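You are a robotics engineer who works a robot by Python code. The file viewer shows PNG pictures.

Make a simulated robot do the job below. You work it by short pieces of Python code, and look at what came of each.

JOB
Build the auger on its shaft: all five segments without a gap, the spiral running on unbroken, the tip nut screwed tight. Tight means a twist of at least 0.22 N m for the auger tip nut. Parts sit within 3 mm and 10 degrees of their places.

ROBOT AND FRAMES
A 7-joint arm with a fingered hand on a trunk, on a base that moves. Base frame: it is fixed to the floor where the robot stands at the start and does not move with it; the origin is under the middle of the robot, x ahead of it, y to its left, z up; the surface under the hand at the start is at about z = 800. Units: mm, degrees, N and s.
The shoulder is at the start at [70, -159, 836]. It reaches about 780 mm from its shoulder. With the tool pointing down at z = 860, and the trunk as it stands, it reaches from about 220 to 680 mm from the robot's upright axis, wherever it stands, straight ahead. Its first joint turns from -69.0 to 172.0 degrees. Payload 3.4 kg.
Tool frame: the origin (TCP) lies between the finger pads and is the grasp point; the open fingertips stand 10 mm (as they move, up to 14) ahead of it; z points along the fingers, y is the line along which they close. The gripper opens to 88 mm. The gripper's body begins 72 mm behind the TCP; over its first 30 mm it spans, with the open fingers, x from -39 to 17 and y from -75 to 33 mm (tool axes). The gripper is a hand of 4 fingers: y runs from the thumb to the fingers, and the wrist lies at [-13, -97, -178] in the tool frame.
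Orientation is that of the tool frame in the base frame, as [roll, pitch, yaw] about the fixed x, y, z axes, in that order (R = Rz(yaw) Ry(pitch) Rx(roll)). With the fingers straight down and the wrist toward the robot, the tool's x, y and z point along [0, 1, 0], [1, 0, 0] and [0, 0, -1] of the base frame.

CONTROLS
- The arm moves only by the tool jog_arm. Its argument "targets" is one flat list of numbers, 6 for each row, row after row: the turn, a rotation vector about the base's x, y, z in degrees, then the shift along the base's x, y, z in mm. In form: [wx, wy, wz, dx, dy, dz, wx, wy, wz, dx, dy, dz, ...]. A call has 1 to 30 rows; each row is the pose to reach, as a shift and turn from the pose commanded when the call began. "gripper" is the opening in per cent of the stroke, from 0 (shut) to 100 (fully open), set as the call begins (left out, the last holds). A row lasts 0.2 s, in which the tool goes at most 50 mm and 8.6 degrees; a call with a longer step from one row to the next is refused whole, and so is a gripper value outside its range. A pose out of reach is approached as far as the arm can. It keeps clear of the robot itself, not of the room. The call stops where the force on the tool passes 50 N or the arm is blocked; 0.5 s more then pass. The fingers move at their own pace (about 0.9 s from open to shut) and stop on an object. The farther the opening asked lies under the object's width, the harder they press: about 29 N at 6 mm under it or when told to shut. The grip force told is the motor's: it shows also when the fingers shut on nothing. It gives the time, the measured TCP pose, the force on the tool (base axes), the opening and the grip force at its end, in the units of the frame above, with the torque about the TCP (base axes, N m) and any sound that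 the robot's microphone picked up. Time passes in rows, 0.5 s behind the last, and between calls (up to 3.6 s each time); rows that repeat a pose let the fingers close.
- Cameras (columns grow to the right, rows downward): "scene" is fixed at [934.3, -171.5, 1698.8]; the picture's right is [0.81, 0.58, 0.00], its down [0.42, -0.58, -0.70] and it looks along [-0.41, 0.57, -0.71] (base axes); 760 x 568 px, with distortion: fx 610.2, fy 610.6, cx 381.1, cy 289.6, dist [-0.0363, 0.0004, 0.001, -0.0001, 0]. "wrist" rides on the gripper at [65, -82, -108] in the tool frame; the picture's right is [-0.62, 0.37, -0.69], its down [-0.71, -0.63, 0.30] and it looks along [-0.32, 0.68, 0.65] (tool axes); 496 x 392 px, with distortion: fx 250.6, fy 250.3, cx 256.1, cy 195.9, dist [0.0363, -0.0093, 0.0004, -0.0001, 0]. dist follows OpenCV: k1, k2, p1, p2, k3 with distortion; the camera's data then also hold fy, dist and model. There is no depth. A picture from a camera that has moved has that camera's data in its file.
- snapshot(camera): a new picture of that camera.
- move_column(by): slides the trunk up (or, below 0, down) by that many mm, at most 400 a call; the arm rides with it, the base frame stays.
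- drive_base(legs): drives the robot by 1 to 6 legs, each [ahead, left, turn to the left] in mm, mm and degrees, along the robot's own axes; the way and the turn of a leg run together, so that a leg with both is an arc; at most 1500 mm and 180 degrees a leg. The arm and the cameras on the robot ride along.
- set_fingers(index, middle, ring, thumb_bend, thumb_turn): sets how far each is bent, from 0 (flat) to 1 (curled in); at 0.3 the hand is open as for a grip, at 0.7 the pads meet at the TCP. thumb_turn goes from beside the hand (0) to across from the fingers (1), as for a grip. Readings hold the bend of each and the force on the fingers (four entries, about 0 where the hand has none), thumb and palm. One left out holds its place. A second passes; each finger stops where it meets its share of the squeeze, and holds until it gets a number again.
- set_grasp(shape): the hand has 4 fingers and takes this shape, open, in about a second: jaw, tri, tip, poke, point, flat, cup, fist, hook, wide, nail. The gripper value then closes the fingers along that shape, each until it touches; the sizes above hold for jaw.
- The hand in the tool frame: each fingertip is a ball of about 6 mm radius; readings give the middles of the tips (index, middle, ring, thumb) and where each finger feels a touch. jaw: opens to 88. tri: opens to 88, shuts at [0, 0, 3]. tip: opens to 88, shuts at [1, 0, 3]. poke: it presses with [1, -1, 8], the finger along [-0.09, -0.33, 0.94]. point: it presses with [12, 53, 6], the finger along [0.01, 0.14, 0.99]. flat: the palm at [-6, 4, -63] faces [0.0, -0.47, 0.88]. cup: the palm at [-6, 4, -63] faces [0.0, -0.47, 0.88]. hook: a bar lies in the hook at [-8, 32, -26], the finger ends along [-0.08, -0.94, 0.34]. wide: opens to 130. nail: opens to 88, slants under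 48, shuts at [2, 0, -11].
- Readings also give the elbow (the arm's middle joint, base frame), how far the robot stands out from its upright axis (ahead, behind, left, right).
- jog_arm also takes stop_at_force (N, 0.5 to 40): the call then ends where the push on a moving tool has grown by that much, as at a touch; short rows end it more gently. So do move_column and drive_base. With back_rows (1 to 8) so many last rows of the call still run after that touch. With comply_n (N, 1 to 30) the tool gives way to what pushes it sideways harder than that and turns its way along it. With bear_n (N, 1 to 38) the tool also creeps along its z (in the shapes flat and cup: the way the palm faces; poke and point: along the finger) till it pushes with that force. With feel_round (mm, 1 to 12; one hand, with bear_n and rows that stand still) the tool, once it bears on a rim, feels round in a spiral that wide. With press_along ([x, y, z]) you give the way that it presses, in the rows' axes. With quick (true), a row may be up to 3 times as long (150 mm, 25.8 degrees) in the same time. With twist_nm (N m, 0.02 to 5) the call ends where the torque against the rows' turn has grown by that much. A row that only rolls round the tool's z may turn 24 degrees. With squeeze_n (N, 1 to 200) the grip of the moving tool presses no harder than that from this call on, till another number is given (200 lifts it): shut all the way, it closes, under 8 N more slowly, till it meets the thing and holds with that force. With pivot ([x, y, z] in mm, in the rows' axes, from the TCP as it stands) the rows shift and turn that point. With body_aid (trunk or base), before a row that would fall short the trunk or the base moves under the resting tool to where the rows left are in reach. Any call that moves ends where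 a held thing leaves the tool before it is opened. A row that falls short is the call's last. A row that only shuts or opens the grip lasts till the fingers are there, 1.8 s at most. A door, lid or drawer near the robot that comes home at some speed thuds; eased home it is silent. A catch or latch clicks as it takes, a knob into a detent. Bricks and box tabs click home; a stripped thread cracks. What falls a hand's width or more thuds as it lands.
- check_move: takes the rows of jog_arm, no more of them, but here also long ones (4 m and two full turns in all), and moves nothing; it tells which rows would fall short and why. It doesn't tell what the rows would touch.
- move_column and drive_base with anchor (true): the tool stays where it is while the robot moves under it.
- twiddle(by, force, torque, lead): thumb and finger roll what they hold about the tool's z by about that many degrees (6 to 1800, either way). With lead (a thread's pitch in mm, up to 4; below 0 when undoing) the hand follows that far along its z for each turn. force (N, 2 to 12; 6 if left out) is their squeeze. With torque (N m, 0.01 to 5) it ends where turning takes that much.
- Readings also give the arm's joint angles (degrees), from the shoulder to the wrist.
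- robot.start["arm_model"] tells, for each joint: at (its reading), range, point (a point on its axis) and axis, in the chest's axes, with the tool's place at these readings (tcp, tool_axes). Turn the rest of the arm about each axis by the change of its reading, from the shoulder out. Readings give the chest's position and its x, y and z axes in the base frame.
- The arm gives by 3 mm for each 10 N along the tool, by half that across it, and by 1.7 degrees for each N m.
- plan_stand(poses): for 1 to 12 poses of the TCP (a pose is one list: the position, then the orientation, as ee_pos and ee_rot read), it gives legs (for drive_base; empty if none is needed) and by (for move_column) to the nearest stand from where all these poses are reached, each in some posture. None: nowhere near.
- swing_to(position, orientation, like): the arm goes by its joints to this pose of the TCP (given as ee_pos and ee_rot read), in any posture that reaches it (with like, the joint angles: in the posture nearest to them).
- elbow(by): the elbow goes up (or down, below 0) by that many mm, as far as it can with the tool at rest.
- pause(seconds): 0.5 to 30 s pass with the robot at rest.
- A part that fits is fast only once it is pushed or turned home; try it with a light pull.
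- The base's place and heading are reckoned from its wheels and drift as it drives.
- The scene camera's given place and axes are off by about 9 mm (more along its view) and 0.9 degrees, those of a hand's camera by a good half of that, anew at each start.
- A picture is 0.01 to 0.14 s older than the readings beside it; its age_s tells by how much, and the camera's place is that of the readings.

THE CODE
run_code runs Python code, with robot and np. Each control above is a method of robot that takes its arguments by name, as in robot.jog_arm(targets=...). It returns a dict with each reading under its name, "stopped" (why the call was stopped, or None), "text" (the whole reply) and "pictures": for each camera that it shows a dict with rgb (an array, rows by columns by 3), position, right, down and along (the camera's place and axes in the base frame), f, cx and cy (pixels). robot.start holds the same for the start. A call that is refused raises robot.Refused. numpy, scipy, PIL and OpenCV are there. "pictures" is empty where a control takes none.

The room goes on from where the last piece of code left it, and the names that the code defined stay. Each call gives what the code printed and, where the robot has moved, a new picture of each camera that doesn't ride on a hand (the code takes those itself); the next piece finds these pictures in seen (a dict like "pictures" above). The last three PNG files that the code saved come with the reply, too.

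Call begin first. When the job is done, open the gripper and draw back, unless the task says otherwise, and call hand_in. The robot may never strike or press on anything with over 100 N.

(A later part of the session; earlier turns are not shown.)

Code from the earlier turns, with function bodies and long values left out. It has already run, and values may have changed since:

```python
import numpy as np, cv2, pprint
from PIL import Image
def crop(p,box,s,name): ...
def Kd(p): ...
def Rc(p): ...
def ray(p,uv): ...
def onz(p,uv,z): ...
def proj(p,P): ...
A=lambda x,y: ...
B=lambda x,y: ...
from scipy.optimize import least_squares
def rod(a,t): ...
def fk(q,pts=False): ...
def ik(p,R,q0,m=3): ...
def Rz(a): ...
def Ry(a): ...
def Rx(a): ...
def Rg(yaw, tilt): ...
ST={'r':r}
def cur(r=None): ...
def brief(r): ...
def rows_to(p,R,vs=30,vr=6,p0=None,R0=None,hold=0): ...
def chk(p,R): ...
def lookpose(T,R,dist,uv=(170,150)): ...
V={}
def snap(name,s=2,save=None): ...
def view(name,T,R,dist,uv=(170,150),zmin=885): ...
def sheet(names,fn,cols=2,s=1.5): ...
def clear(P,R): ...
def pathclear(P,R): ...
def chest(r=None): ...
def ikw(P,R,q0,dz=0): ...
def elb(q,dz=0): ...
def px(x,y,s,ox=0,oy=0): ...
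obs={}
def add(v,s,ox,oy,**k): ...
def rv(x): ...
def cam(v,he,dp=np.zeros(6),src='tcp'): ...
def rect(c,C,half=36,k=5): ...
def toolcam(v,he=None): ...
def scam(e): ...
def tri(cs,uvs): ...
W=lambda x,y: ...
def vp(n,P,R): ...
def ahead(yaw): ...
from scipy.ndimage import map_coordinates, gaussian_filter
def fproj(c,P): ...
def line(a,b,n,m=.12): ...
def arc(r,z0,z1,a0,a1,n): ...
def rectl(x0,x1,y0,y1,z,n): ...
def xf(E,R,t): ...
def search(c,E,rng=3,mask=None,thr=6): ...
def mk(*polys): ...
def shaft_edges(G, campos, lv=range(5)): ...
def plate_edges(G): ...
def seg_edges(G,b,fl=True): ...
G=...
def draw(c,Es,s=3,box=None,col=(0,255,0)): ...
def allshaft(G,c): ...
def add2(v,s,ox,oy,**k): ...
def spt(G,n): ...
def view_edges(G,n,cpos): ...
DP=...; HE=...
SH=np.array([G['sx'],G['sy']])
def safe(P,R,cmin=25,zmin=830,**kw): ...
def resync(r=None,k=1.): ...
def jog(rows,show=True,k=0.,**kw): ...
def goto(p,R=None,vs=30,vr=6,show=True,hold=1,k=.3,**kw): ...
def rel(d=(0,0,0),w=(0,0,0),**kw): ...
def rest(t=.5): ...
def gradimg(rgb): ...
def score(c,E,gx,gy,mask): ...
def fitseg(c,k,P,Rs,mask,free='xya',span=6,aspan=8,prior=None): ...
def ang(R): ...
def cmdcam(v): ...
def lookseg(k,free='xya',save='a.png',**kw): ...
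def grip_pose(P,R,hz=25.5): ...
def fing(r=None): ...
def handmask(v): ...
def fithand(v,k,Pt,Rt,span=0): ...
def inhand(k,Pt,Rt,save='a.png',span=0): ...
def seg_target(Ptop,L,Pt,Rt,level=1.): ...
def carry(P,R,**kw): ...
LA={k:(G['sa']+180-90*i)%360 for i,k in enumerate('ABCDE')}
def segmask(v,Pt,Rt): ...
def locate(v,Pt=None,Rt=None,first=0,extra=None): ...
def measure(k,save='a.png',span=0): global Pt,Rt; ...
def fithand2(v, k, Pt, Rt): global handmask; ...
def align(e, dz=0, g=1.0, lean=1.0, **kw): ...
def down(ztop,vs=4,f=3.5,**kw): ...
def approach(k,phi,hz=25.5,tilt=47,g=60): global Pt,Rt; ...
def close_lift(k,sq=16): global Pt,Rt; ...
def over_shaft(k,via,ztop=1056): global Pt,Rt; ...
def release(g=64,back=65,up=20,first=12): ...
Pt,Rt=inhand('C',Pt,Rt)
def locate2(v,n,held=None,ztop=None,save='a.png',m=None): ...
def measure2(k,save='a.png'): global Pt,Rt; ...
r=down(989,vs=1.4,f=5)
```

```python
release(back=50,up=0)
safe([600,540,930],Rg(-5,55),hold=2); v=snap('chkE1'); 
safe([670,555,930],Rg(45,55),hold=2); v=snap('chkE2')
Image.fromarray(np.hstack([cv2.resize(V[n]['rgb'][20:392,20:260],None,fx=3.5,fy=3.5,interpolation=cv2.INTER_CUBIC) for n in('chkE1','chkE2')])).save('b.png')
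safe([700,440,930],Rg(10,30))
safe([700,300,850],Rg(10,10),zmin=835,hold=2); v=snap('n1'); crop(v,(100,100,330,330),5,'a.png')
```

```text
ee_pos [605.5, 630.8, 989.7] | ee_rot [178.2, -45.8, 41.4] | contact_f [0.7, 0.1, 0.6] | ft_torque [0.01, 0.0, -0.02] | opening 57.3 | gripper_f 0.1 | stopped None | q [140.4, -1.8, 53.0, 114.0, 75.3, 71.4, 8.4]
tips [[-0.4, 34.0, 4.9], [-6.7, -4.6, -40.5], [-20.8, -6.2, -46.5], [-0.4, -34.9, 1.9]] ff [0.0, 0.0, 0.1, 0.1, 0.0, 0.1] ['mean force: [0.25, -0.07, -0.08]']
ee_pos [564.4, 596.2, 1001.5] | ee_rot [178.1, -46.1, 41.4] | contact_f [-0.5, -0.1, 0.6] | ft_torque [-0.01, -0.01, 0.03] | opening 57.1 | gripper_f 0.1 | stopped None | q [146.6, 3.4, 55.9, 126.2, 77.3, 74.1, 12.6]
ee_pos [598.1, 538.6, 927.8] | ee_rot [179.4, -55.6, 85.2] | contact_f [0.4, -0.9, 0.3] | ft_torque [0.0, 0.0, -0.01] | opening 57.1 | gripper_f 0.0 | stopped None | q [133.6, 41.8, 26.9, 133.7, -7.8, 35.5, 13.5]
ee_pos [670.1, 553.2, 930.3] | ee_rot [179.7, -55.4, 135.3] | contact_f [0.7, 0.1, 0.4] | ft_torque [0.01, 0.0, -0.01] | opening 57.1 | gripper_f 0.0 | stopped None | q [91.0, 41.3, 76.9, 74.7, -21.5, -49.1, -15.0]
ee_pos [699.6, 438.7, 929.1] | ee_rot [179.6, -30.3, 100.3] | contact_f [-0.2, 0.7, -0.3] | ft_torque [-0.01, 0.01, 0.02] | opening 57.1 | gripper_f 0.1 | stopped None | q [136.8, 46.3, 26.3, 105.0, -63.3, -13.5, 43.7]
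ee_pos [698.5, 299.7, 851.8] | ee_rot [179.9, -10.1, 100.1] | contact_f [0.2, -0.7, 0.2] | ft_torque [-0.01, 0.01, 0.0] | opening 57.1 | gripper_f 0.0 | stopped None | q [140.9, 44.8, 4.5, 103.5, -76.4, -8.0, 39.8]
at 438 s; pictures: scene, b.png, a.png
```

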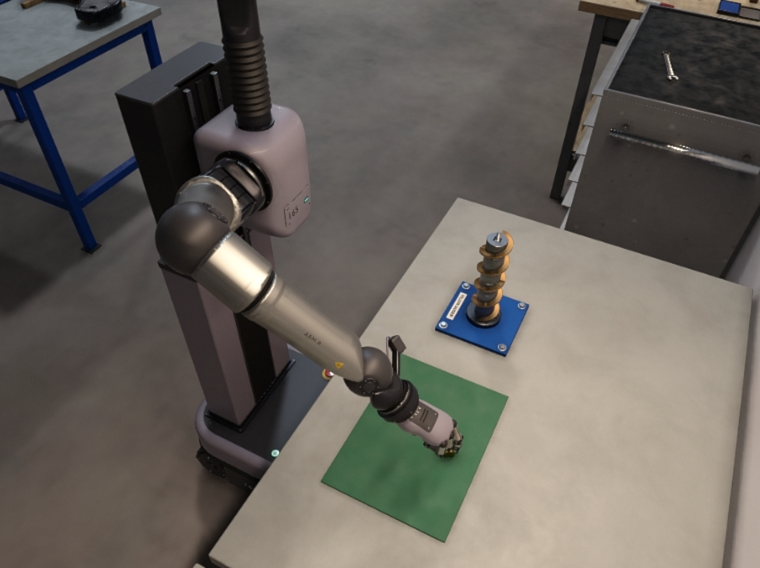

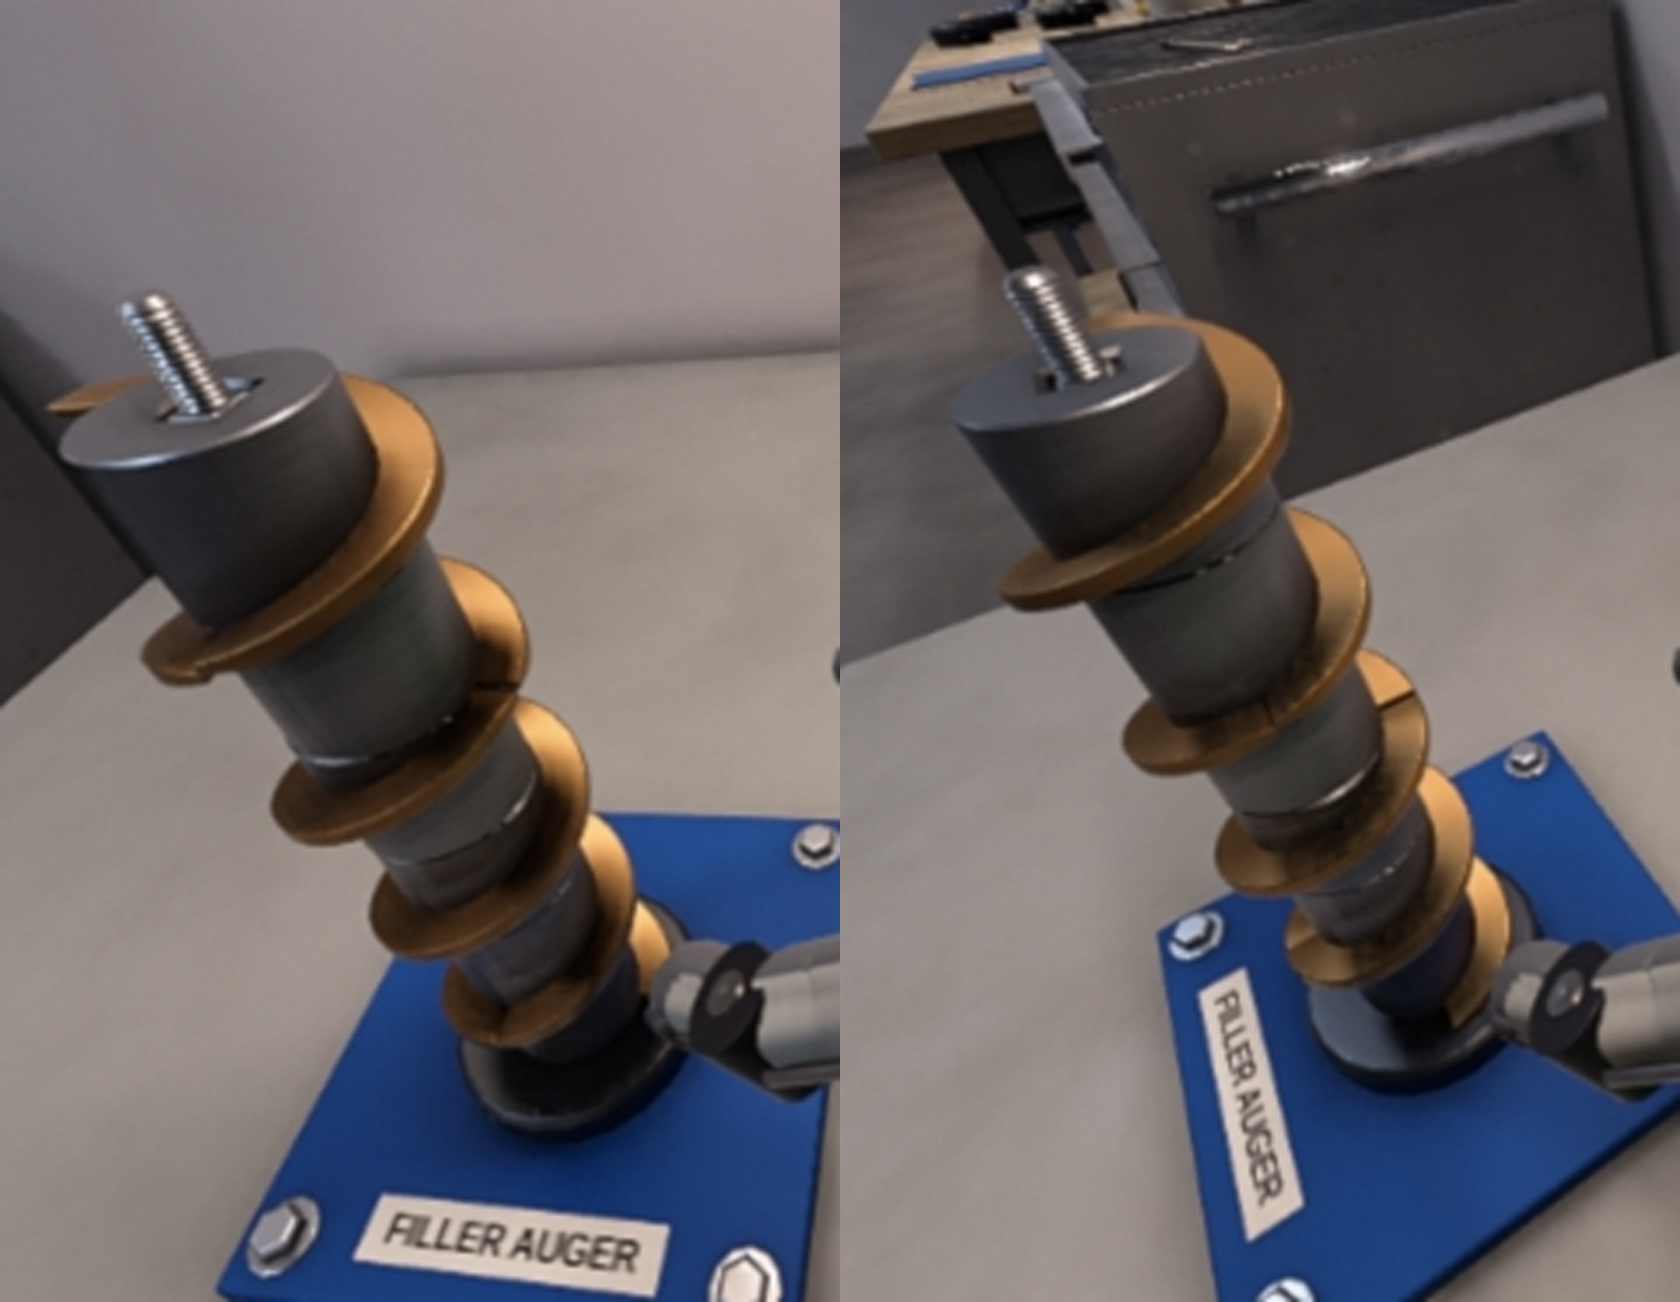

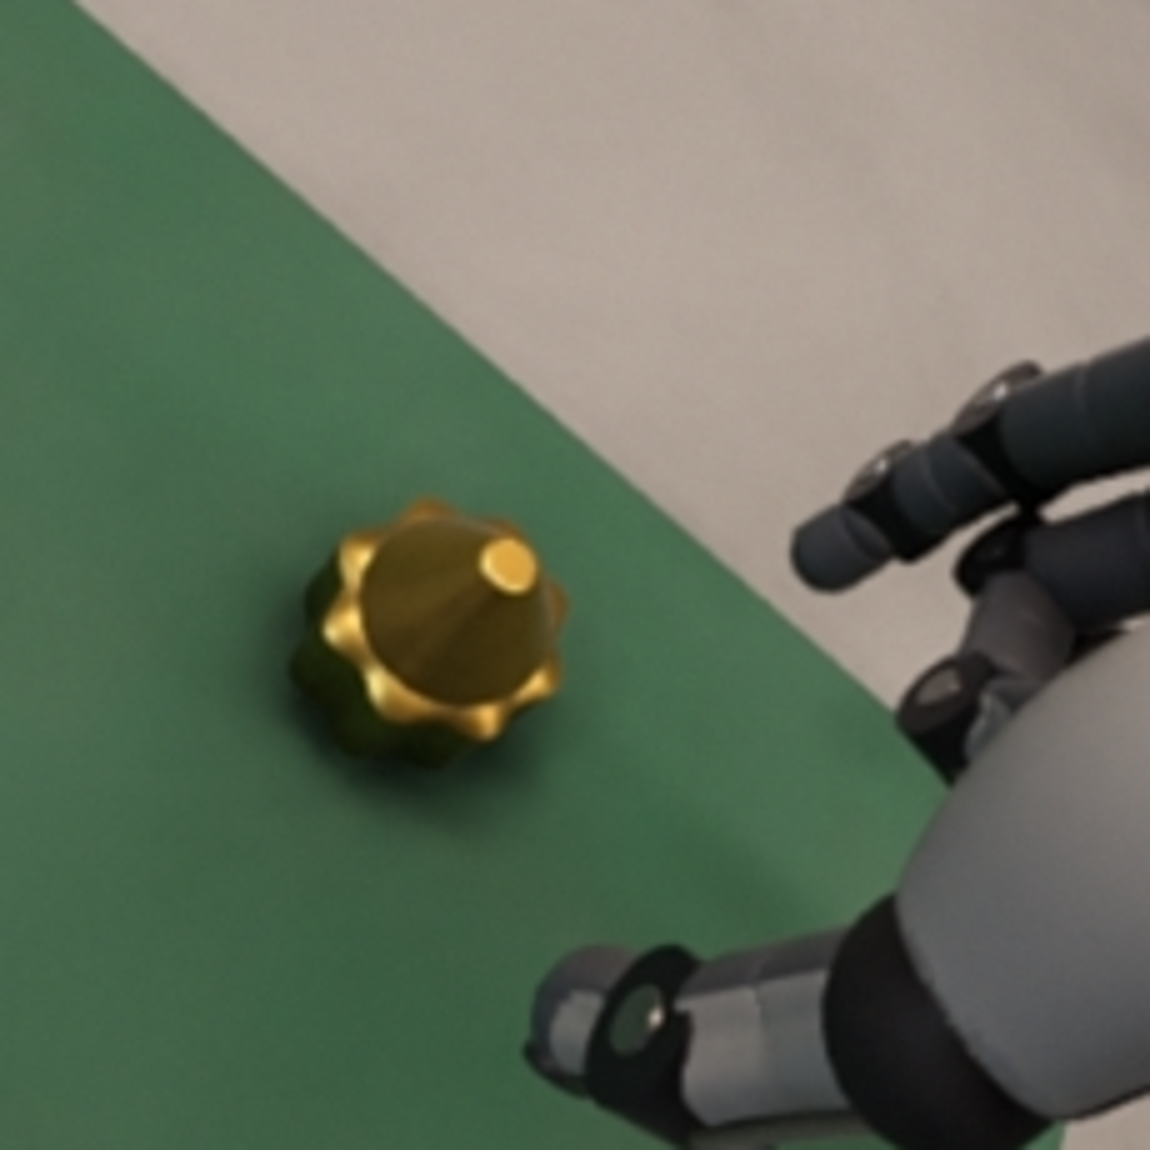

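```python
Nn=lambda x,y:(100+x/5-.5,100+y/5-.5)
cn=cam(V['n1'],HE); cs=[cam(V[n],HE,DP[n]) for n in('m0','m1','m2','m3','m4')]+[cn,cam(V['e1'],HE)]
tip=tri(cs,[obs[(n,'N')] for n in('m0','m1','m2','m3','m4')]+[Nn(508,565),px(866,467,3)]); print(tip)
lob=[Nn(*a) for a in[(430,503),(345,543),(325,630),(383,712),(487,738),(555,690),(567,603),(505,522)]]
t2=onz(cn,[Nn(508,565)],tip[2])[0]; print(t2)
for z in(799,802,805,808):
    Q=onz(cn,lob,z)[:,:2]; d=Q-Q.mean(0); print(z,Q.mean(0),np.linalg.norm(d,axis=1),np.degrees(np.arctan2(d[:,1],d[:,0]))%45)
print(onz(cn,[Nn(292,668)],785)-t2)
# pitch: sample the stud in a close view
c=cam(V['s4'],HE,DP['s4']); d=c['position'][:2]-SH; d/=np.linalg.norm(d); zz=np.arange(992,1006,.05)
for off in(-1.5,0,1.5):
    u=fproj(c,np.c_[np.tile(SH+3.3*d+off*np.array([-d[1],d[0]]),(len(zz),1)),zz]); g_=map_coordinates(c['rgb'].astype(float).mean(2),[u[:,1],u[:,0]],order=1); g_-=gaussian_filter(g_,20)
    ps=np.arange(.8,2.5,.01); print(ps[np.argmax([abs((g_*np.exp(2j*np.pi*zz/p)).sum()) for p in ps])])
```

```text
[708.8 333.7 823.5]
[708.3 334.1 823.5]
799 [711.1 334.1] [18.8 19.1 19.3 18.8 19.4 19.5 19.6 19.2] [11.7 15.1 13.1 11.9 15.6 12.5 12.8 18.2]
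802 [709.4 334.1] [18.4 18.8 19.  18.5 19.1 19.2 19.3 18.9] [11.7 15.1 13.1 11.9 15.6 12.5 12.8 18.2]
805 [707.7 334. ] [18.1 18.5 18.7 18.2 18.8 18.8 18.9 18.5] [11.7 15.1 13.1 11.9 15.6 12.5 12.8 18.2]
808 [705.9 334. ] [17.8 18.1 18.3 17.8 18.4 18.5 18.6 18.2] [11.7 15.1 13.1 11.9 15.6 12.5 12.8 18.2]
[[-14.6   9.8 -38.5]]
1.3300000000000005
2.4900000000000015
1.2600000000000005
at 438 s; pictures: none, as the robot has not moved
```

```python
NUT=np.array([708.6,333.9])
safe([NUT[0],NUT[1],865],Rg(13.5,0),zmin=835)
r=robot.set_grasp(shape='tri'); ST['r']=r; print(r['opening'],r['fingertips'])
for gq in (36,60):
    r=jog([[0]*6]*4,gripper=gq,show=False); print(gq,r['opening'],r['fingertips'])
v=snap('n2'); crop(v,(100,100,400,380),4,'a.png')
for dz in (0,100):
    out=[]
    for yaw in range(120,-121,-30):
        q,e=ikw([SH[0],SH[1],1015],Rg(yaw,0),[125,15,40,90,0,0,-yaw*.8],dz); out.append((yaw,round(e,1),q.round().astype(int).tolist()))
    print(dz); pprint.pprint(out)
```

```text
ee_pos [708.9, 331.2, 864.7] | ee_rot [180.0, -0.3, 103.4] | contact_f [-0.1, -0.6, 0.8] | ft_torque [0.0, -0.02, -0.02] | opening 57.1 | gripper_f 0.0 | stopped None | q [140.4, 16.7, -5.4, 104.7, -73.5, 3.9, 53.1]
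86.6 [[7.5, 49.0, 1.4], [-7.9, 47.0, 4.5], [-20.8, -6.2, -46.5], [-1.0, -49.6, 1.5]]
36 29.4 [[6.9, 20.5, 3.2], [-8.2, 21.3, 3.0], [-20.9, -6.2, -45.9], [0.4, -22.5, 3.1]]
60 52.5 [[7.3, 32.7, 2.9], [-6.9, 32.1, 3.7], [-20.9, -6.2, -45.9], [-0.4, -33.1, 2.0]]
0
[(120, np.float64(0.0), [129, 6, 43, 67, 2, -69, -85]),
 (90, np.float64(0.0), [139, 10, 39, 85, 1, -44, -60]),
 (60, np.float64(0.0), [152, 2, 31, 98, 2, -25, -30]),
 (30, np.float64(0.0), [164, -16, 23, 102, 6, -20, 4]),
 (0, np.float64(0.0), [163, -20, 29, 97, -31, -35, 67]),
 (-30, np.float64(0.0), [153, -20, 35, 84, -42, -63, 100]),
 (-60, np.float64(0.0), [139, -20, 41, 66, -47, -91, 123]),
 (-90, np.float64(6.3), [124, -20, 48, 47, -50, -112, 146]),
 (-120, np.float64(27.4), [125, -20, 38, 44, -27, -112, 169])]
100
[(120, np.float64(0.0), [120, 6, 40, 72, 0, -58, -92]),
 (90, np.float64(0.0), [129, 10, 37, 90, 0, -31, -66]),
 (60, np.float64(0.0), [140, 0, 29, 102, 5, -10, -37]),
 (30, np.float64(0.0), [152, -20, 22, 106, -8, -4, 19]),
 (0, np.float64(0.0), [149, -20, 31, 101, -63, -30, 98]),
 (-30, np.float64(0.0), [140, -20, 37, 89, -59, -58, 117]),
 (-60, np.float64(0.0), [127, -20, 42, 71, -56, -83, 134]),
 (-90, np.float64(0.0), [112, -20, 50, 49, -57, -106, 153]),
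 (-120, np.float64(17.8), [107, -20, 45, 36, -42, -112, 169])]
at 443 s; pictures: scene, a.png
```

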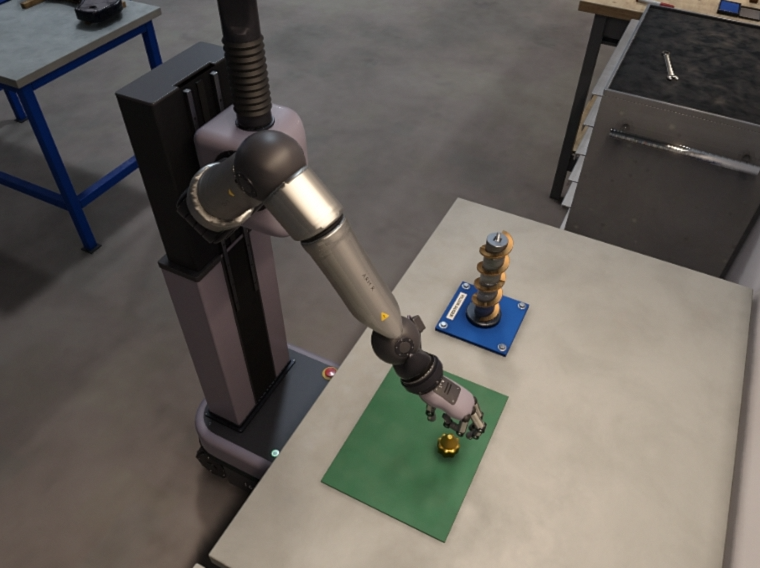

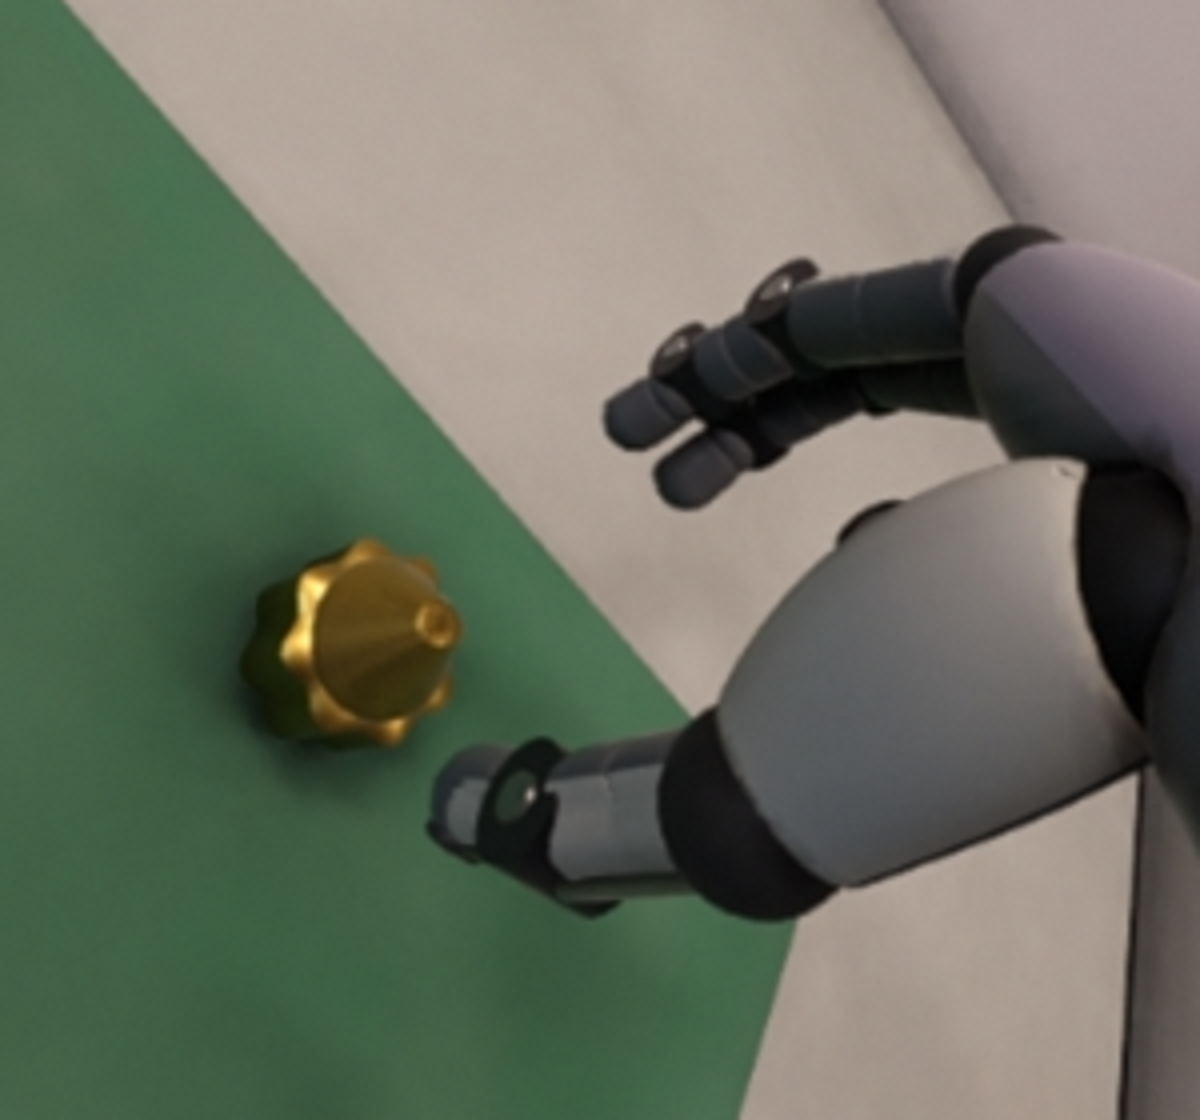

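```python
def nut_edges():
    th=np.radians(np.arange(0,360,5.)); r=17.2+1.5*np.cos(8*th); P=np.c_[r*np.cos(th),r*np.sin(th),np.full(len(th),19.)]
    T=np.roll(P,-1,0)-np.roll(P,1,0); T/=np.linalg.norm(T,axis=1)[:,None]
    return np.vstack([arc(3.5,39,39,0,345,24),arc(15.,20,20,0,350,36),np.c_[P,T]])
NE=nut_edges()
def trimask(v):
    m=handmask(v); t=fproj(toolcam(v),v['tips']); P=lambda a:tuple(int(z) for z in a)
    cv2.line(m,P(t[1]),P(t[1]+[40,-28]),1,20); return m
def fitnut(c,P,a,m,span=4,axes=np.eye(3),aspan=10):
    gx,gy=gradimg(c['rgb']); E=np.vstack([NE[:24]]*2+[NE])
    sc=lambda x:score(c,xf(E,axes@Rz(a+x[2]),P+axes@[x[0],x[1],0]),gx,gy,m)
    best=max((sc((dx,dy,da)),dx,dy,da) for dx in np.arange(-span,span+.1,.8) for dy in np.arange(-span,span+.1,.8) for da in np.arange(-aspan,aspan+.1,5))[1:]
    x=np.array(best,float); pose=lambda x:(axes@Rz(a+x[2]),P+axes@[x[0],x[1],0])
    for rng in(1.5,1.2):
        u,n,ok=search(c,xf(NE,*pose(x)),rng,m,8)
        x=least_squares(lambda y:((fproj(c,xf(NE,*pose(y))[:,:3])-u)*n).sum(1)[ok]/.3,x,loss='cauchy').x
    return pose(x)[1],a+x[2],xf(NE,*pose(x))
def looknut(P,a,save='a.png',**kw):
    v=snap('last');c=cmdcam(v);P,a,E=fitnut(c,np.array(P,float),a,trimask(v),**kw);print('nut',P,round(a,1))
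    if save: Image.fromarray(draw(c,E,5)[700:1600,800:1800]).save(save)
    return P,a
r=robot.move_column(by=60); ST['r']=r; resync(); brief(r)
NP=np.array([NUT[0],NUT[1],784.5]); NA=13.5
Rq=Rg(36,0)
safe([NUT[0],NUT[1],835],Rq,zmin=820,vs=10,hold=2); goto([NUT[0],NUT[1],835],Rq,hold=2)
NP,NA=looknut(NP,NA,None)
r=goto([NP[0]+.4,NP[1]+.3,801],Rq,vs=3,k=0,stop_at_force=3,hold=2); fing()
NP,NA=looknut(NP,NA); print(ST['cp'])
```

```text
ee_pos [708.1, 331.9, 925.0] | ee_rot [-179.9, -0.3, 103.4] | contact_f [-0.4, 0.4, -0.2] | ft_torque [0.05, -0.01, 0.0] | opening 52.5 | gripper_f 0.1 | stopped None | q [140.0, 15.5, -6.2, 104.7, -74.0, 5.1, 54.5]
ee_pos [710.1, 334.1, 835.1] | ee_rot [180.0, 0.2, 126.3] | contact_f [-0.6, 0.1, -0.6] | ft_torque [0.0, 0.02, -0.01] | opening 52.5 | gripper_f 0.0 | stopped None | q [122.5, 21.1, -4.4, 92.6, -94.7, 19.4, 51.0]
ee_pos [710.5, 334.4, 835.1] | ee_rot [180.0, 0.1, 126.3] | contact_f [-0.2, -0.8, -0.5] | ft_torque [0.0, -0.02, -0.01] | opening 52.5 | gripper_f 0.0 | stopped None | q [122.6, 21.2, -4.2, 92.9, -94.4, 19.2, 50.5]
nut [710.3 333.8 784.5] 11.4
ee_pos [711.8, 334.0, 800.4] | ee_rot [180.0, 0.1, 126.3] | contact_f [-0.2, -0.4, 0.1] | ft_torque [-0.02, -0.01, 0.0] | opening 52.5 | gripper_f 0.1 | stopped None | q [115.9, 22.9, -1.1, 88.8, -89.5, 18.5, 43.8]
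tips [[7.3, 32.7, 2.9], [-6.9, 32.1, 3.7], [-20.9, -6.2, -45.9], [-0.4, -33.1, 2.0]] ff [0.0, 0.0, 0.0, 0.0, 0.1, 0.0] ['mean force: [0.14, 0.05, 0.19]']
nut [709.2 332.7 784.5] 13.8
[710.7 334.1 801. ]
at 451 s; pictures: scene, a.png
```

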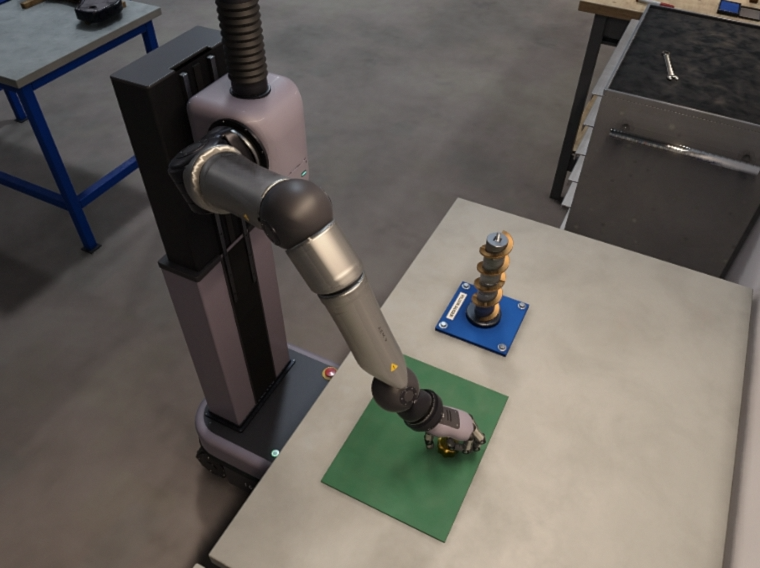

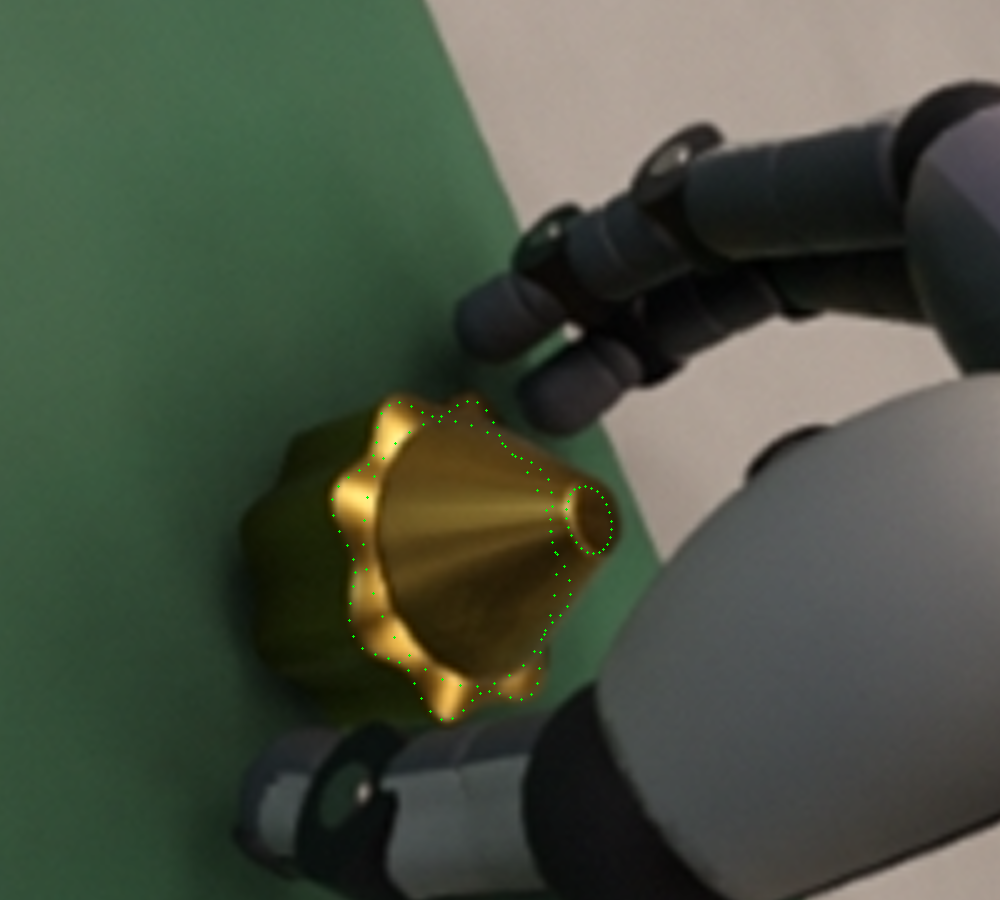

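```python
def nuthand(Pn,an,save='a.png',span=3,aspan=10):
    # nut bottom centre in the tool frame; axes: x,-y,-z of the tool
    v=snap('last');c=toolcam(v);ax=np.diag([1.,-1,-1]); P,a,E=fitnut(c,np.array(Pn,float),an,trimask(v),span,ax,aspan); print('nut in hand',P,round(a,1))
    if save: Image.fromarray(draw(c,E,5)[700:1600,800:1800]).save(save)
    return P,a
rel([-1.2,-1.1,-1.5],hold=2)
Pn=ST['cR'].T@(NP-ST['cp']); an=ang(np.diag([1.,-1,-1])@ST['cR'].T@Rz(NA))%45; print(Pn,an)
Pn,an=nuthand(Pn,an,None)
r=jog([[0]*6]*5,gripper=0,squeeze_n=14); fing(); rest(1); fing()
Pn,an=nuthand(Pn,an,None)
rel([0,0,12],vs=3,hold=3); rest(1.5); fing()
Pn,an=nuthand(Pn,an)
```

```text
ee_pos [710.6, 333.6, 798.3] | ee_rot [180.0, 0.1, 126.3] | contact_f [-0.3, -0.8, 0.4] | ft_torque [-0.02, -0.02, -0.01] | opening 52.5 | gripper_f 0.2 | stopped None | q [115.9, 23.2, -1.1, 89.0, -89.0, 18.5, 43.0]
[-0.1 -0.4 15. ] 22.8079581754904
nut in hand [-0.8  1.1 15. ] 20.5
ee_pos [710.5, 333.4, 798.0] | ee_rot [180.0, 0.1, 126.3] | contact_f [-0.5, 0.4, -1.0] | ft_torque [0.0, 0.05, -0.02] | opening 27.5 | gripper_f 13.9 | stopped None | q [115.9, 23.2, -1.1, 89.1, -89.0, 18.5, 43.0]
tips [[7.6, 19.1, 3.2], [-7.3, 19.8, 3.3], [-21.8, -5.1, -53.1], [0.5, -20.8, 3.5]] ff [6.5, 6.6, 0.1, 0.0, 13.0, 0.1] ['mean force: [0.07, -0.22, -0.01]', 'touch: [[6.7, 15.4, 2.9], [-4.7, 15.7, 3.2], -, [-1.0, -17.5, 2.8]]']
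tips [[7.6, 19.1, 3.2], [-7.3, 19.8, 3.3], [-20.8, -3.8, -55.0], [0.5, -20.8, 3.5]] ff [6.4, 6.5, 0.0, 0.0, 13.0, 0.0] ['mean force: [-0.37, 0.29, 0.15]', 'touch: [[7.5, 16.7, 2.6], [-4.5, 16.1, 3.6], -, [-0.3, -18.9, 2.9]]']
nut in hand [-0.5  1.3 15. ] 18.0
ee_pos [708.9, 332.9, 810.4] | ee_rot [180.0, 0.1, 126.3] | contact_f [0.4, 0.6, -2.0] | ft_torque [0.05, 0.01, 0.03] | opening 26.7 | gripper_f 14.0 | stopped None | q [118.2, 22.7, -2.2, 90.6, -90.3, 18.7, 44.9]
tips [[7.9, 20.9, 2.8], [-7.3, 19.8, 3.3], [-20.8, -3.8, -55.0], [1.9, -20.9, 2.8]] ff [6.7, 6.4, 0.0, 0.0, 12.9, 0.0] ['mean force: [-0.16, 0.06, -2.08]', 'touch: [[7.7, 16.2, 3.7], [-5.1, 16.2, 2.6], -, [0.8, -16.5, 1.9]]']
nut in hand [ 0.9  1.8 15. ] 21.5
at 459 s; pictures: scene, a.png
```

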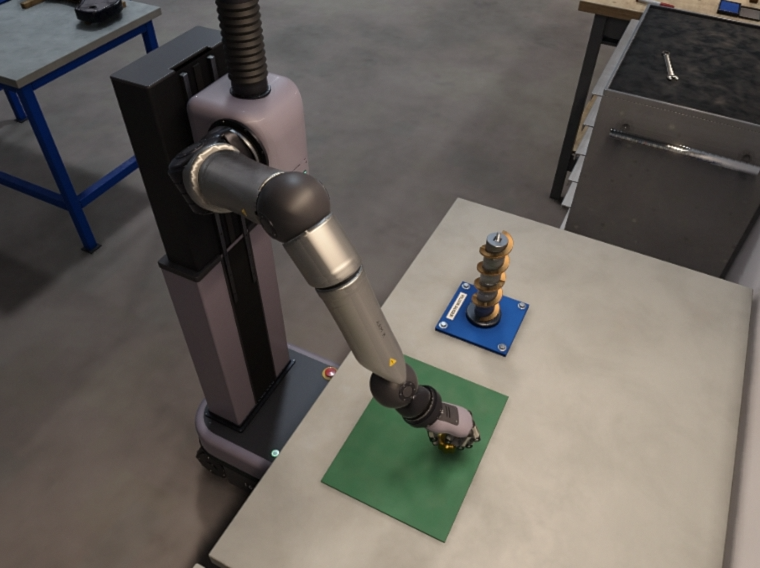

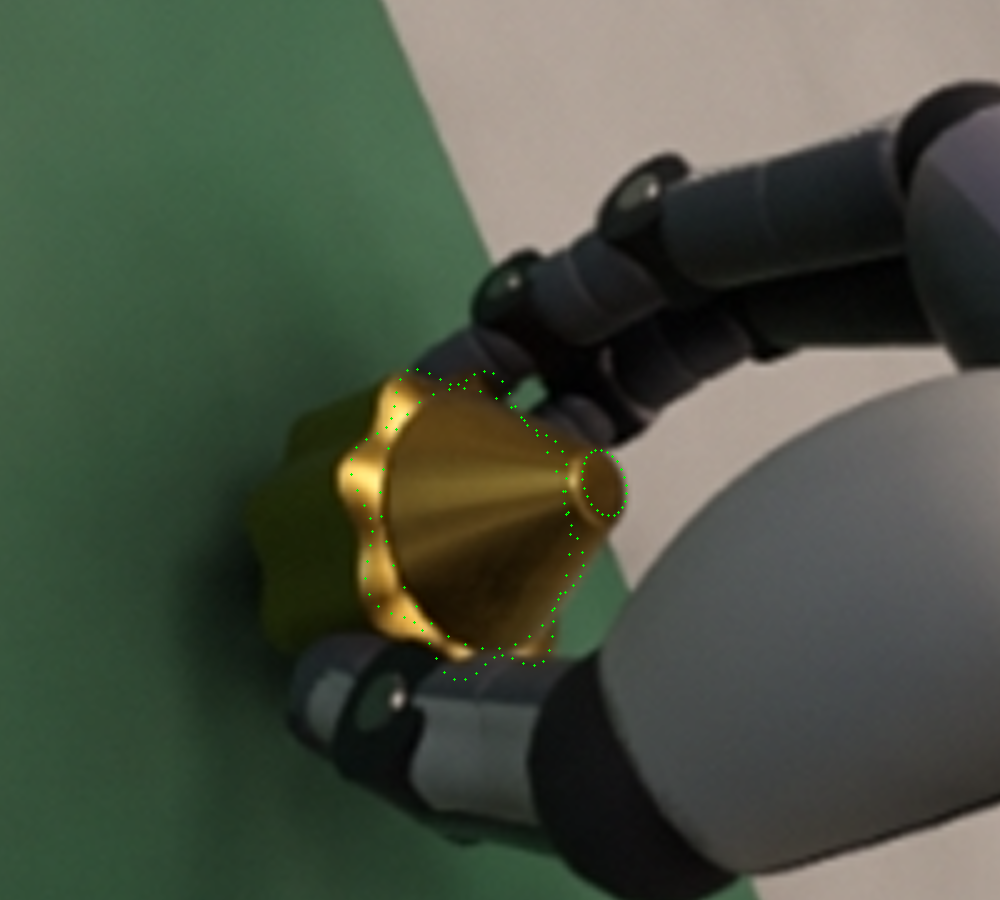

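```python
Pn=np.array([1.2,.6,13.7])
carry(ST['cp']+[0,0,60],ST['cR'],show=False)
carry([670,480,1045],Rg(70,0),show=False)
Rq=Rg(120,0); T=np.array([SH[0],SH[1],1031])-Rq@Pn
carry([640,560,1045],Rq,show=False); carry(T,Rq); goto(T,Rq,hold=2); goto(T,Rq,k=0,hold=2)
def nutmask(v,Pn):
    u=fproj(toolcam(v),xf(np.vstack([arc(20,0,0,0,350,20),arc(20,20,20,0,350,20),arc(5,39,39,0,350,8)]),np.diag([1.,-1,-1]),Pn)[:,:3]); m=np.zeros((392,496),np.uint8); cv2.fillConvexPoly(m,cv2.convexHull(u.astype(np.int32)),1); return cv2.dilate(m,np.ones((3,3),np.uint8))
def measureN(save='a.png'):
    global Pn,an
    Pn,an=nuthand(Pn,an,None,span=2); v=V['last']
    p,Rw,q=locate2(v,5,nutmask(v,Pn),save=None,m=trimask(v)); b=p+Rw@Pn-[SH[0],SH[1],0]; print('nut bottom',b,'kin',v['tcp']+v['R']@Pn-[SH[0],SH[1],0],q)
    if save:
        u=dict(v);u['tcp']=p;u['R']=Rw; c=cam(u,HE)
        E=np.vstack([xf(np.vstack([arc(G['Rh'],0,0,0,355,60),arc(3.2,14.8,14.8,0,330,12),rectl(-6.5,6.5,-6.5,6.5,0,5)]),Rz(LA['E']),[SH[0],SH[1],G['sz']+160]),xf(NE,Rw@np.diag([1.,-1,-1])@Rz(an),p+Rw@Pn)])
        Image.fromarray(draw(c,E,5)[800:1700,600:1600]).save(save)
    return b
b=measureN()
```

```text
tips [[7.5, 18.5, 3.2], [-7.3, 19.8, 3.3], [-20.8, -3.8, -55.0], [1.9, -20.9, 2.8]] ff [7.1, 6.6, 0.0, 0.0, 13.6, 0.0] ['mean force: [0.01, -0.02, -1.72]', 'touch: [[8.5, 15.7, 3.3], [-5.0, 16.1, 2.3], -, [0.3, -16.7, 1.9]]']
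tips [[7.5, 18.5, 3.2], [-7.1, 17.9, 2.6], [-20.8, -3.8, -55.0], [0.1, -22.0, 3.3]] ff [6.8, 6.4, 0.0, 0.0, 12.8, 0.0] ['mean force: [-0.29, 0.19, -1.73]', 'touch: [[6.9, 15.7, 3.7], [-5.3, 16.0, 3.1], -, [-0.2, -18.3, 3.0]]']
tips [[7.5, 18.5, 3.2], [-7.0, 17.5, 4.7], [-20.8, -3.8, -55.0], [1.6, -21.2, 2.4]] ff [7.5, 6.1, 0.0, 0.1, 13.2, 0.0] ['mean force: [-0.2, 0.21, -2.24]', 'touch: [[7.6, 16.1, 3.7], [-5.2, 16.4, 3.8], -, [0.8, -18.3, 3.9]]']
ee_pos [606.3, 632.5, 1045.3] | ee_rot [179.7, 0.2, -149.9] | contact_f [-0.2, -0.6, -1.1] | ft_torque [-0.03, 0.01, 0.02] | opening 25.3 | gripper_f 13.9 | stopped None | q [137.4, -16.4, 7.0, 70.3, -133.6, 74.5, 68.8]
tips [[7.5, 18.5, 3.2], [-7.7, 17.9, 3.0], [-20.8, -3.8, -55.0], [1.6, -21.2, 2.4]] ff [7.7, 5.7, 0.1, 0.0, 13.4, 0.0] ['mean force: [-0.06, 0.39, -2.35]', 'touch: [[7.2, 16.1, 3.0], [-4.4, 15.9, 3.8], -, [0.8, -18.1, 3.2]]']
ee_pos [607.1, 632.1, 1046.0] | ee_rot [180.0, -0.2, -150.1] | contact_f [0.1, -0.3, -2.3] | ft_torque [-0.01, 0.01, 0.01] | opening 25.3 | gripper_f 14.2 | stopped None | q [137.2, -16.6, 6.7, 69.9, -133.8, 75.0, 69.2]
ee_pos [608.6, 631.2, 1044.9] | ee_rot [180.0, -0.2, -150.1] | contact_f [0.1, 1.1, -1.9] | ft_torque [0.02, 0.03, 0.01] | opening 25.8 | gripper_f 14.3 | stopped None | q [137.0, -16.6, 6.7, 69.5, -133.9, 75.1, 69.4]
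nut in hand [ 1.1  0.3 13.7] 21.4
nut bottom [  -0.2   -0.6 1029.9] kin [   0.5   -0.8 1031.2] (array([-0.8,  0.1, -1.3,  0.1, -0.1, -0. ]), 85, 0.37)
at 472 s; pictures: scene, a.png
```

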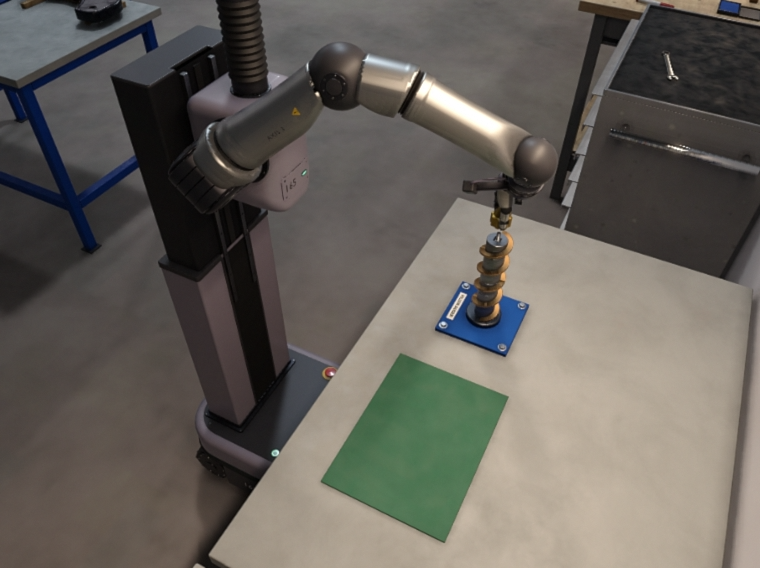

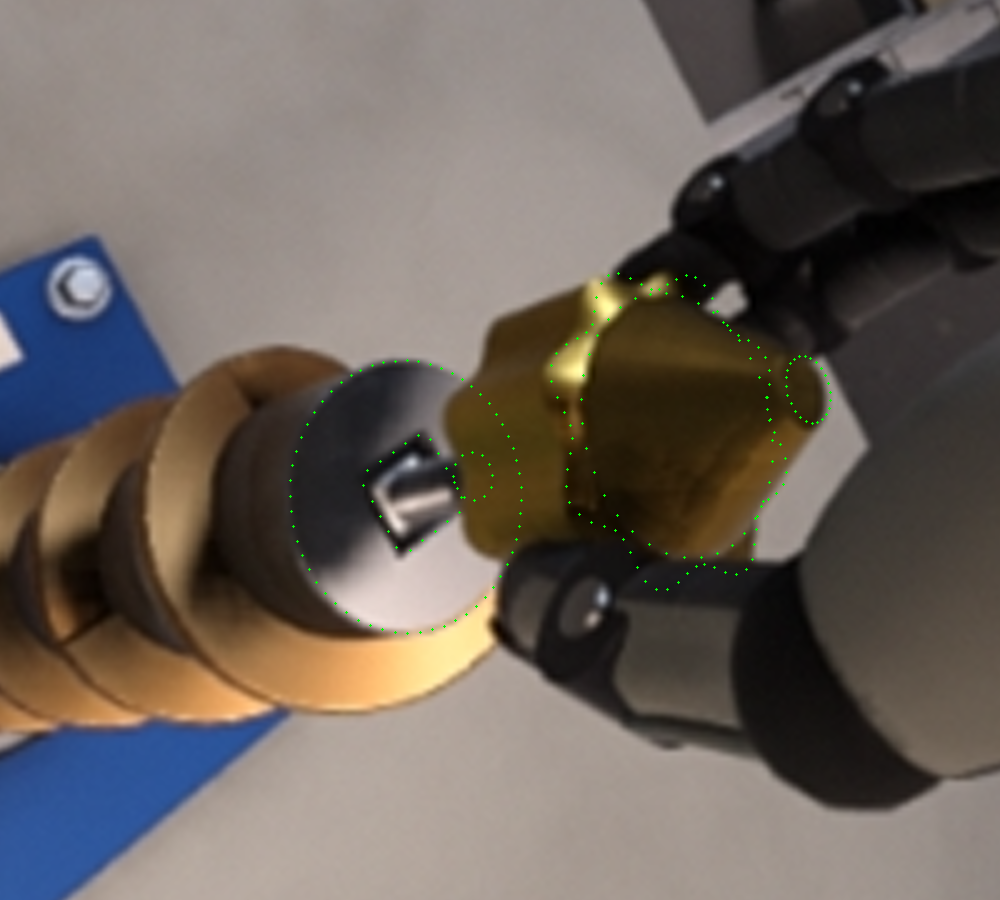

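```python
for a_ in(-135,-180):
    rows=[[0,0,a_*(i+1)/20,0,0,-25] for i in range(20)]; print(robot.check_move(targets=[float(x) for x in np.ravel(rows)])['text'][:300])
rel([0.1,.6,-18],vs=3,hold=2,stop_at_force=3)
b=measureN(None)
rel([-b[0]*.8,-b[1]*.8,0],hold=2,show=False)
r=jog([[0,0,0,0,0,-i*.7] for i in range(1,26)],stop_at_force=3); rest(); fing(); print(ST['cp'])
b=measureN()
```

```text
would fall short: row 12, 13, 14, 15, 16, 17, 18, 19, 20 (row 12: the arm would meet the robot's body; short by 0.0 mm and 6.0 degrees; another posture of the arm reaches the last pose; with body_aid the robot looks for a place from which the rows are in reach)
fingertips at the last pose, as now be
would fall short: row 10, 11, 12, 13, 14, 15, 16, 17, 18, 19, 20 (row 10: the arm would meet the robot's body; short by 1.0 mm and 4.0 degrees; no clear posture reaches the last pose from here; it does with the base 71.0 mm ahead and 71.0 to the left; it does with the tool turned by [13.0, 7.0, 0.0]
ee_pos [608.8, 632.1, 1025.2] | ee_rot [180.0, -0.2, -150.0] | contact_f [-0.7, -0.2, -2.4] | ft_torque [-0.04, 0.01, 0.02] | opening 25.8 | gripper_f 14.1 | stopped None | q [135.1, -15.9, 7.7, 70.0, -135.0, 72.7, 68.6]
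nut in hand [ 1.1  0.3 13.7] 21.4
nut bottom [   1.1   -0.3 1011.4] kin [   0.7    0.1 1011.5] (array([ 0.3, -0.4, -0.1,  0.2, -0.1,  0. ]), 73, 0.34)
ee_pos [606.7, 632.5, 1025.6] | ee_rot [180.0, -0.2, -150.1] | contact_f [0.8, -0.6, 0.0] | ft_torque [0.0, -0.04, 0.04] | opening 25.0 | gripper_f 14.0 | stopped stopped in row 7: the force on the tool changed by as much as was asked; the commanded pose now lies on the row's line, as far along as the tool got | q [135.4, -16.0, 7.8, 70.8, -134.8, 72.3, 68.2]
tips [[6.4, 18.7, 3.2], [-6.8, 19.3, 3.5], [-20.8, -3.8, -55.0], [0.9, -20.3, 2.6]] ff [7.5, 6.9, 0.0, 0.0, 13.4, 0.0] ['mean force: [0.54, 0.01, 0.3]', 'touch: [[7.4, 16.4, 2.5], [-5.3, 16.3, 4.5], -, [0.0, -17.3, 2.0]]']
[ 607.6  632.6 1025.6]
nut in hand [ 1.1  0.2 13.7] 22.2
nut bottom [  -0.6   -0.6 1009.7] kin [  -1.2    0.4 1011.9] (array([ 0.6, -1.1, -2.2,  0.2,  0. , -0. ]), 69, 0.32)
at 477 s; pictures: scene, a.png
```

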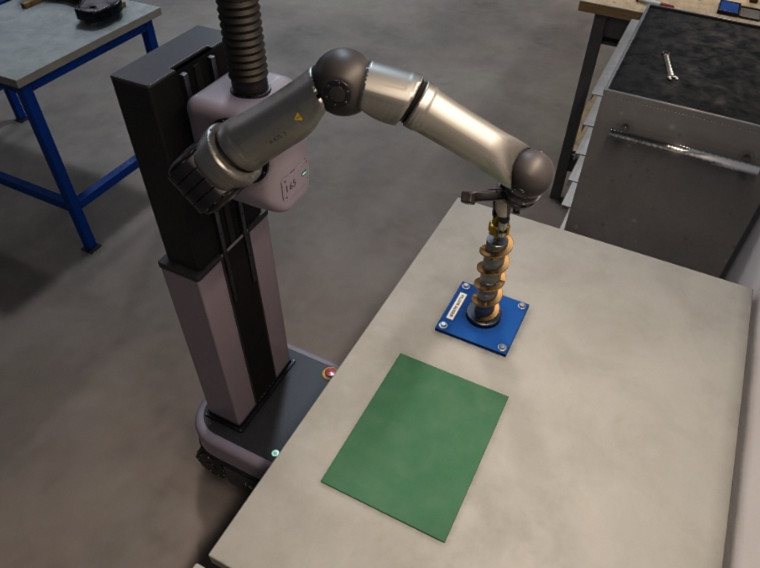

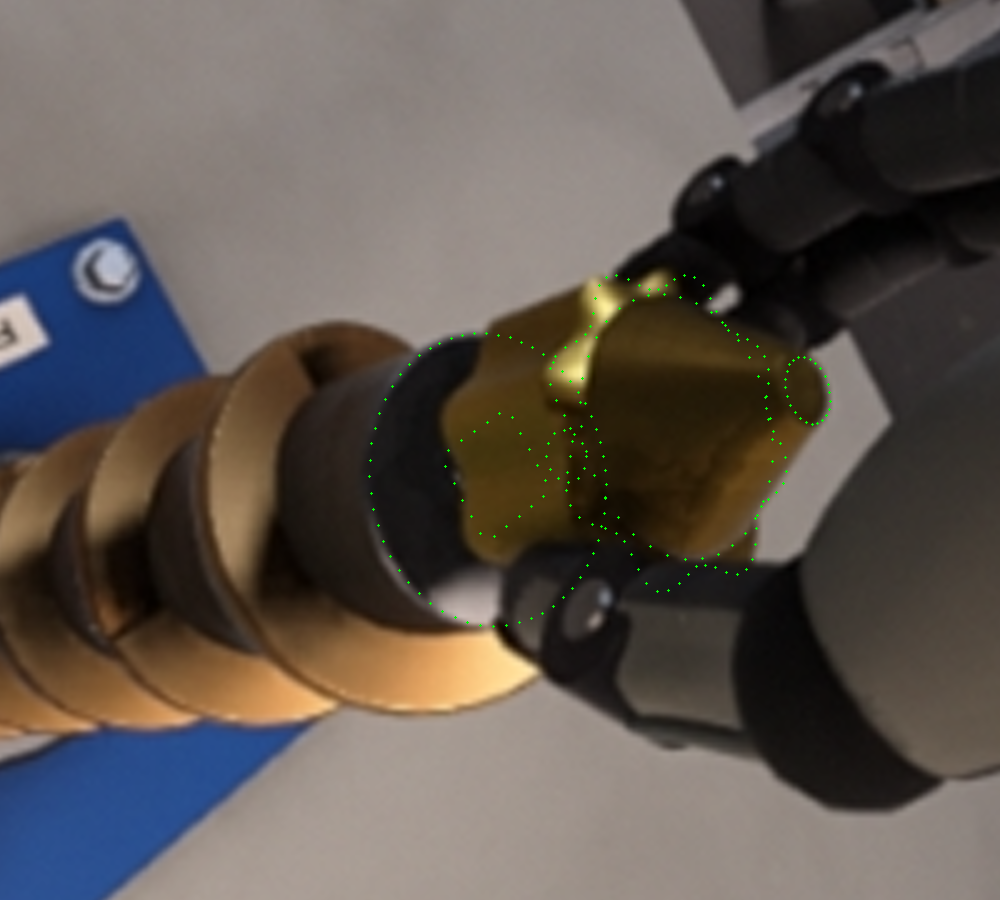

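```python
rel([0,0,25],vs=4,hold=2)
r=robot.elbow(by=-130); ST['r']=r; brief(r); print(r['elbow']); fing()
for a_ in(-135,-180):
    rows=[[0,0,a_*(i+1)/20,0,0,-30] for i in range(20)]; print(robot.check_move(targets=[float(x) for x in np.ravel(rows)])['text'][:300])
```

```text
ee_pos [607.5, 631.9, 1050.8] | ee_rot [-179.9, -0.2, -150.1] | contact_f [-0.7, -0.5, -2.1] | ft_torque [0.0, 0.02, -0.01] | opening 26.0 | gripper_f 13.5 | stopped None | q [137.5, -16.1, 7.4, 69.2, -134.7, 75.4, 70.3]
ee_pos [607.1, 632.0, 1050.6] | ee_rot [-179.9, -0.1, -150.1] | contact_f [0.4, 0.2, -2.4] | ft_torque [-0.03, -0.02, 0.0] | opening 26.2 | gripper_f 13.8 | stopped None | q [133.8, -3.4, 25.6, 69.3, -157.4, 68.2, 81.5]
[436.6, 393.3, 1315.4]
tips [[6.4, 18.7, 3.2], [-8.0, 17.5, 2.2], [-20.8, -3.8, -55.0], [-0.1, -22.6, 3.4]] ff [8.3, 4.9, 0.0, 0.1, 12.8, 0.0] ['touch: [[6.2, 16.0, 3.2], [-5.7, 14.2, 3.7], -, [0.4, -18.3, 3.3]]']
would fall short: row 12, 13, 14, 15, 16, 17, 18, 19, 20 (row 12: the arm would meet the robot's body; short by 0.0 mm and 6.0 degrees; another posture of the arm reaches the last pose; with body_aid the robot looks for a place from which the rows are in reach)
fingertips at the last pose, as now be
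would fall short: row 10, 11, 12, 13, 14, 15, 16, 17, 18, 19, 20 (row 10: the arm would meet the robot's body; short by 1.0 mm and 4.0 degrees; no clear posture reaches the last pose from here; it does with the base 71.0 mm ahead and 71.0 to the left; it does with the tool turned by [13.0, 7.0, 0.0]
at 480 s; pictures: scene
```

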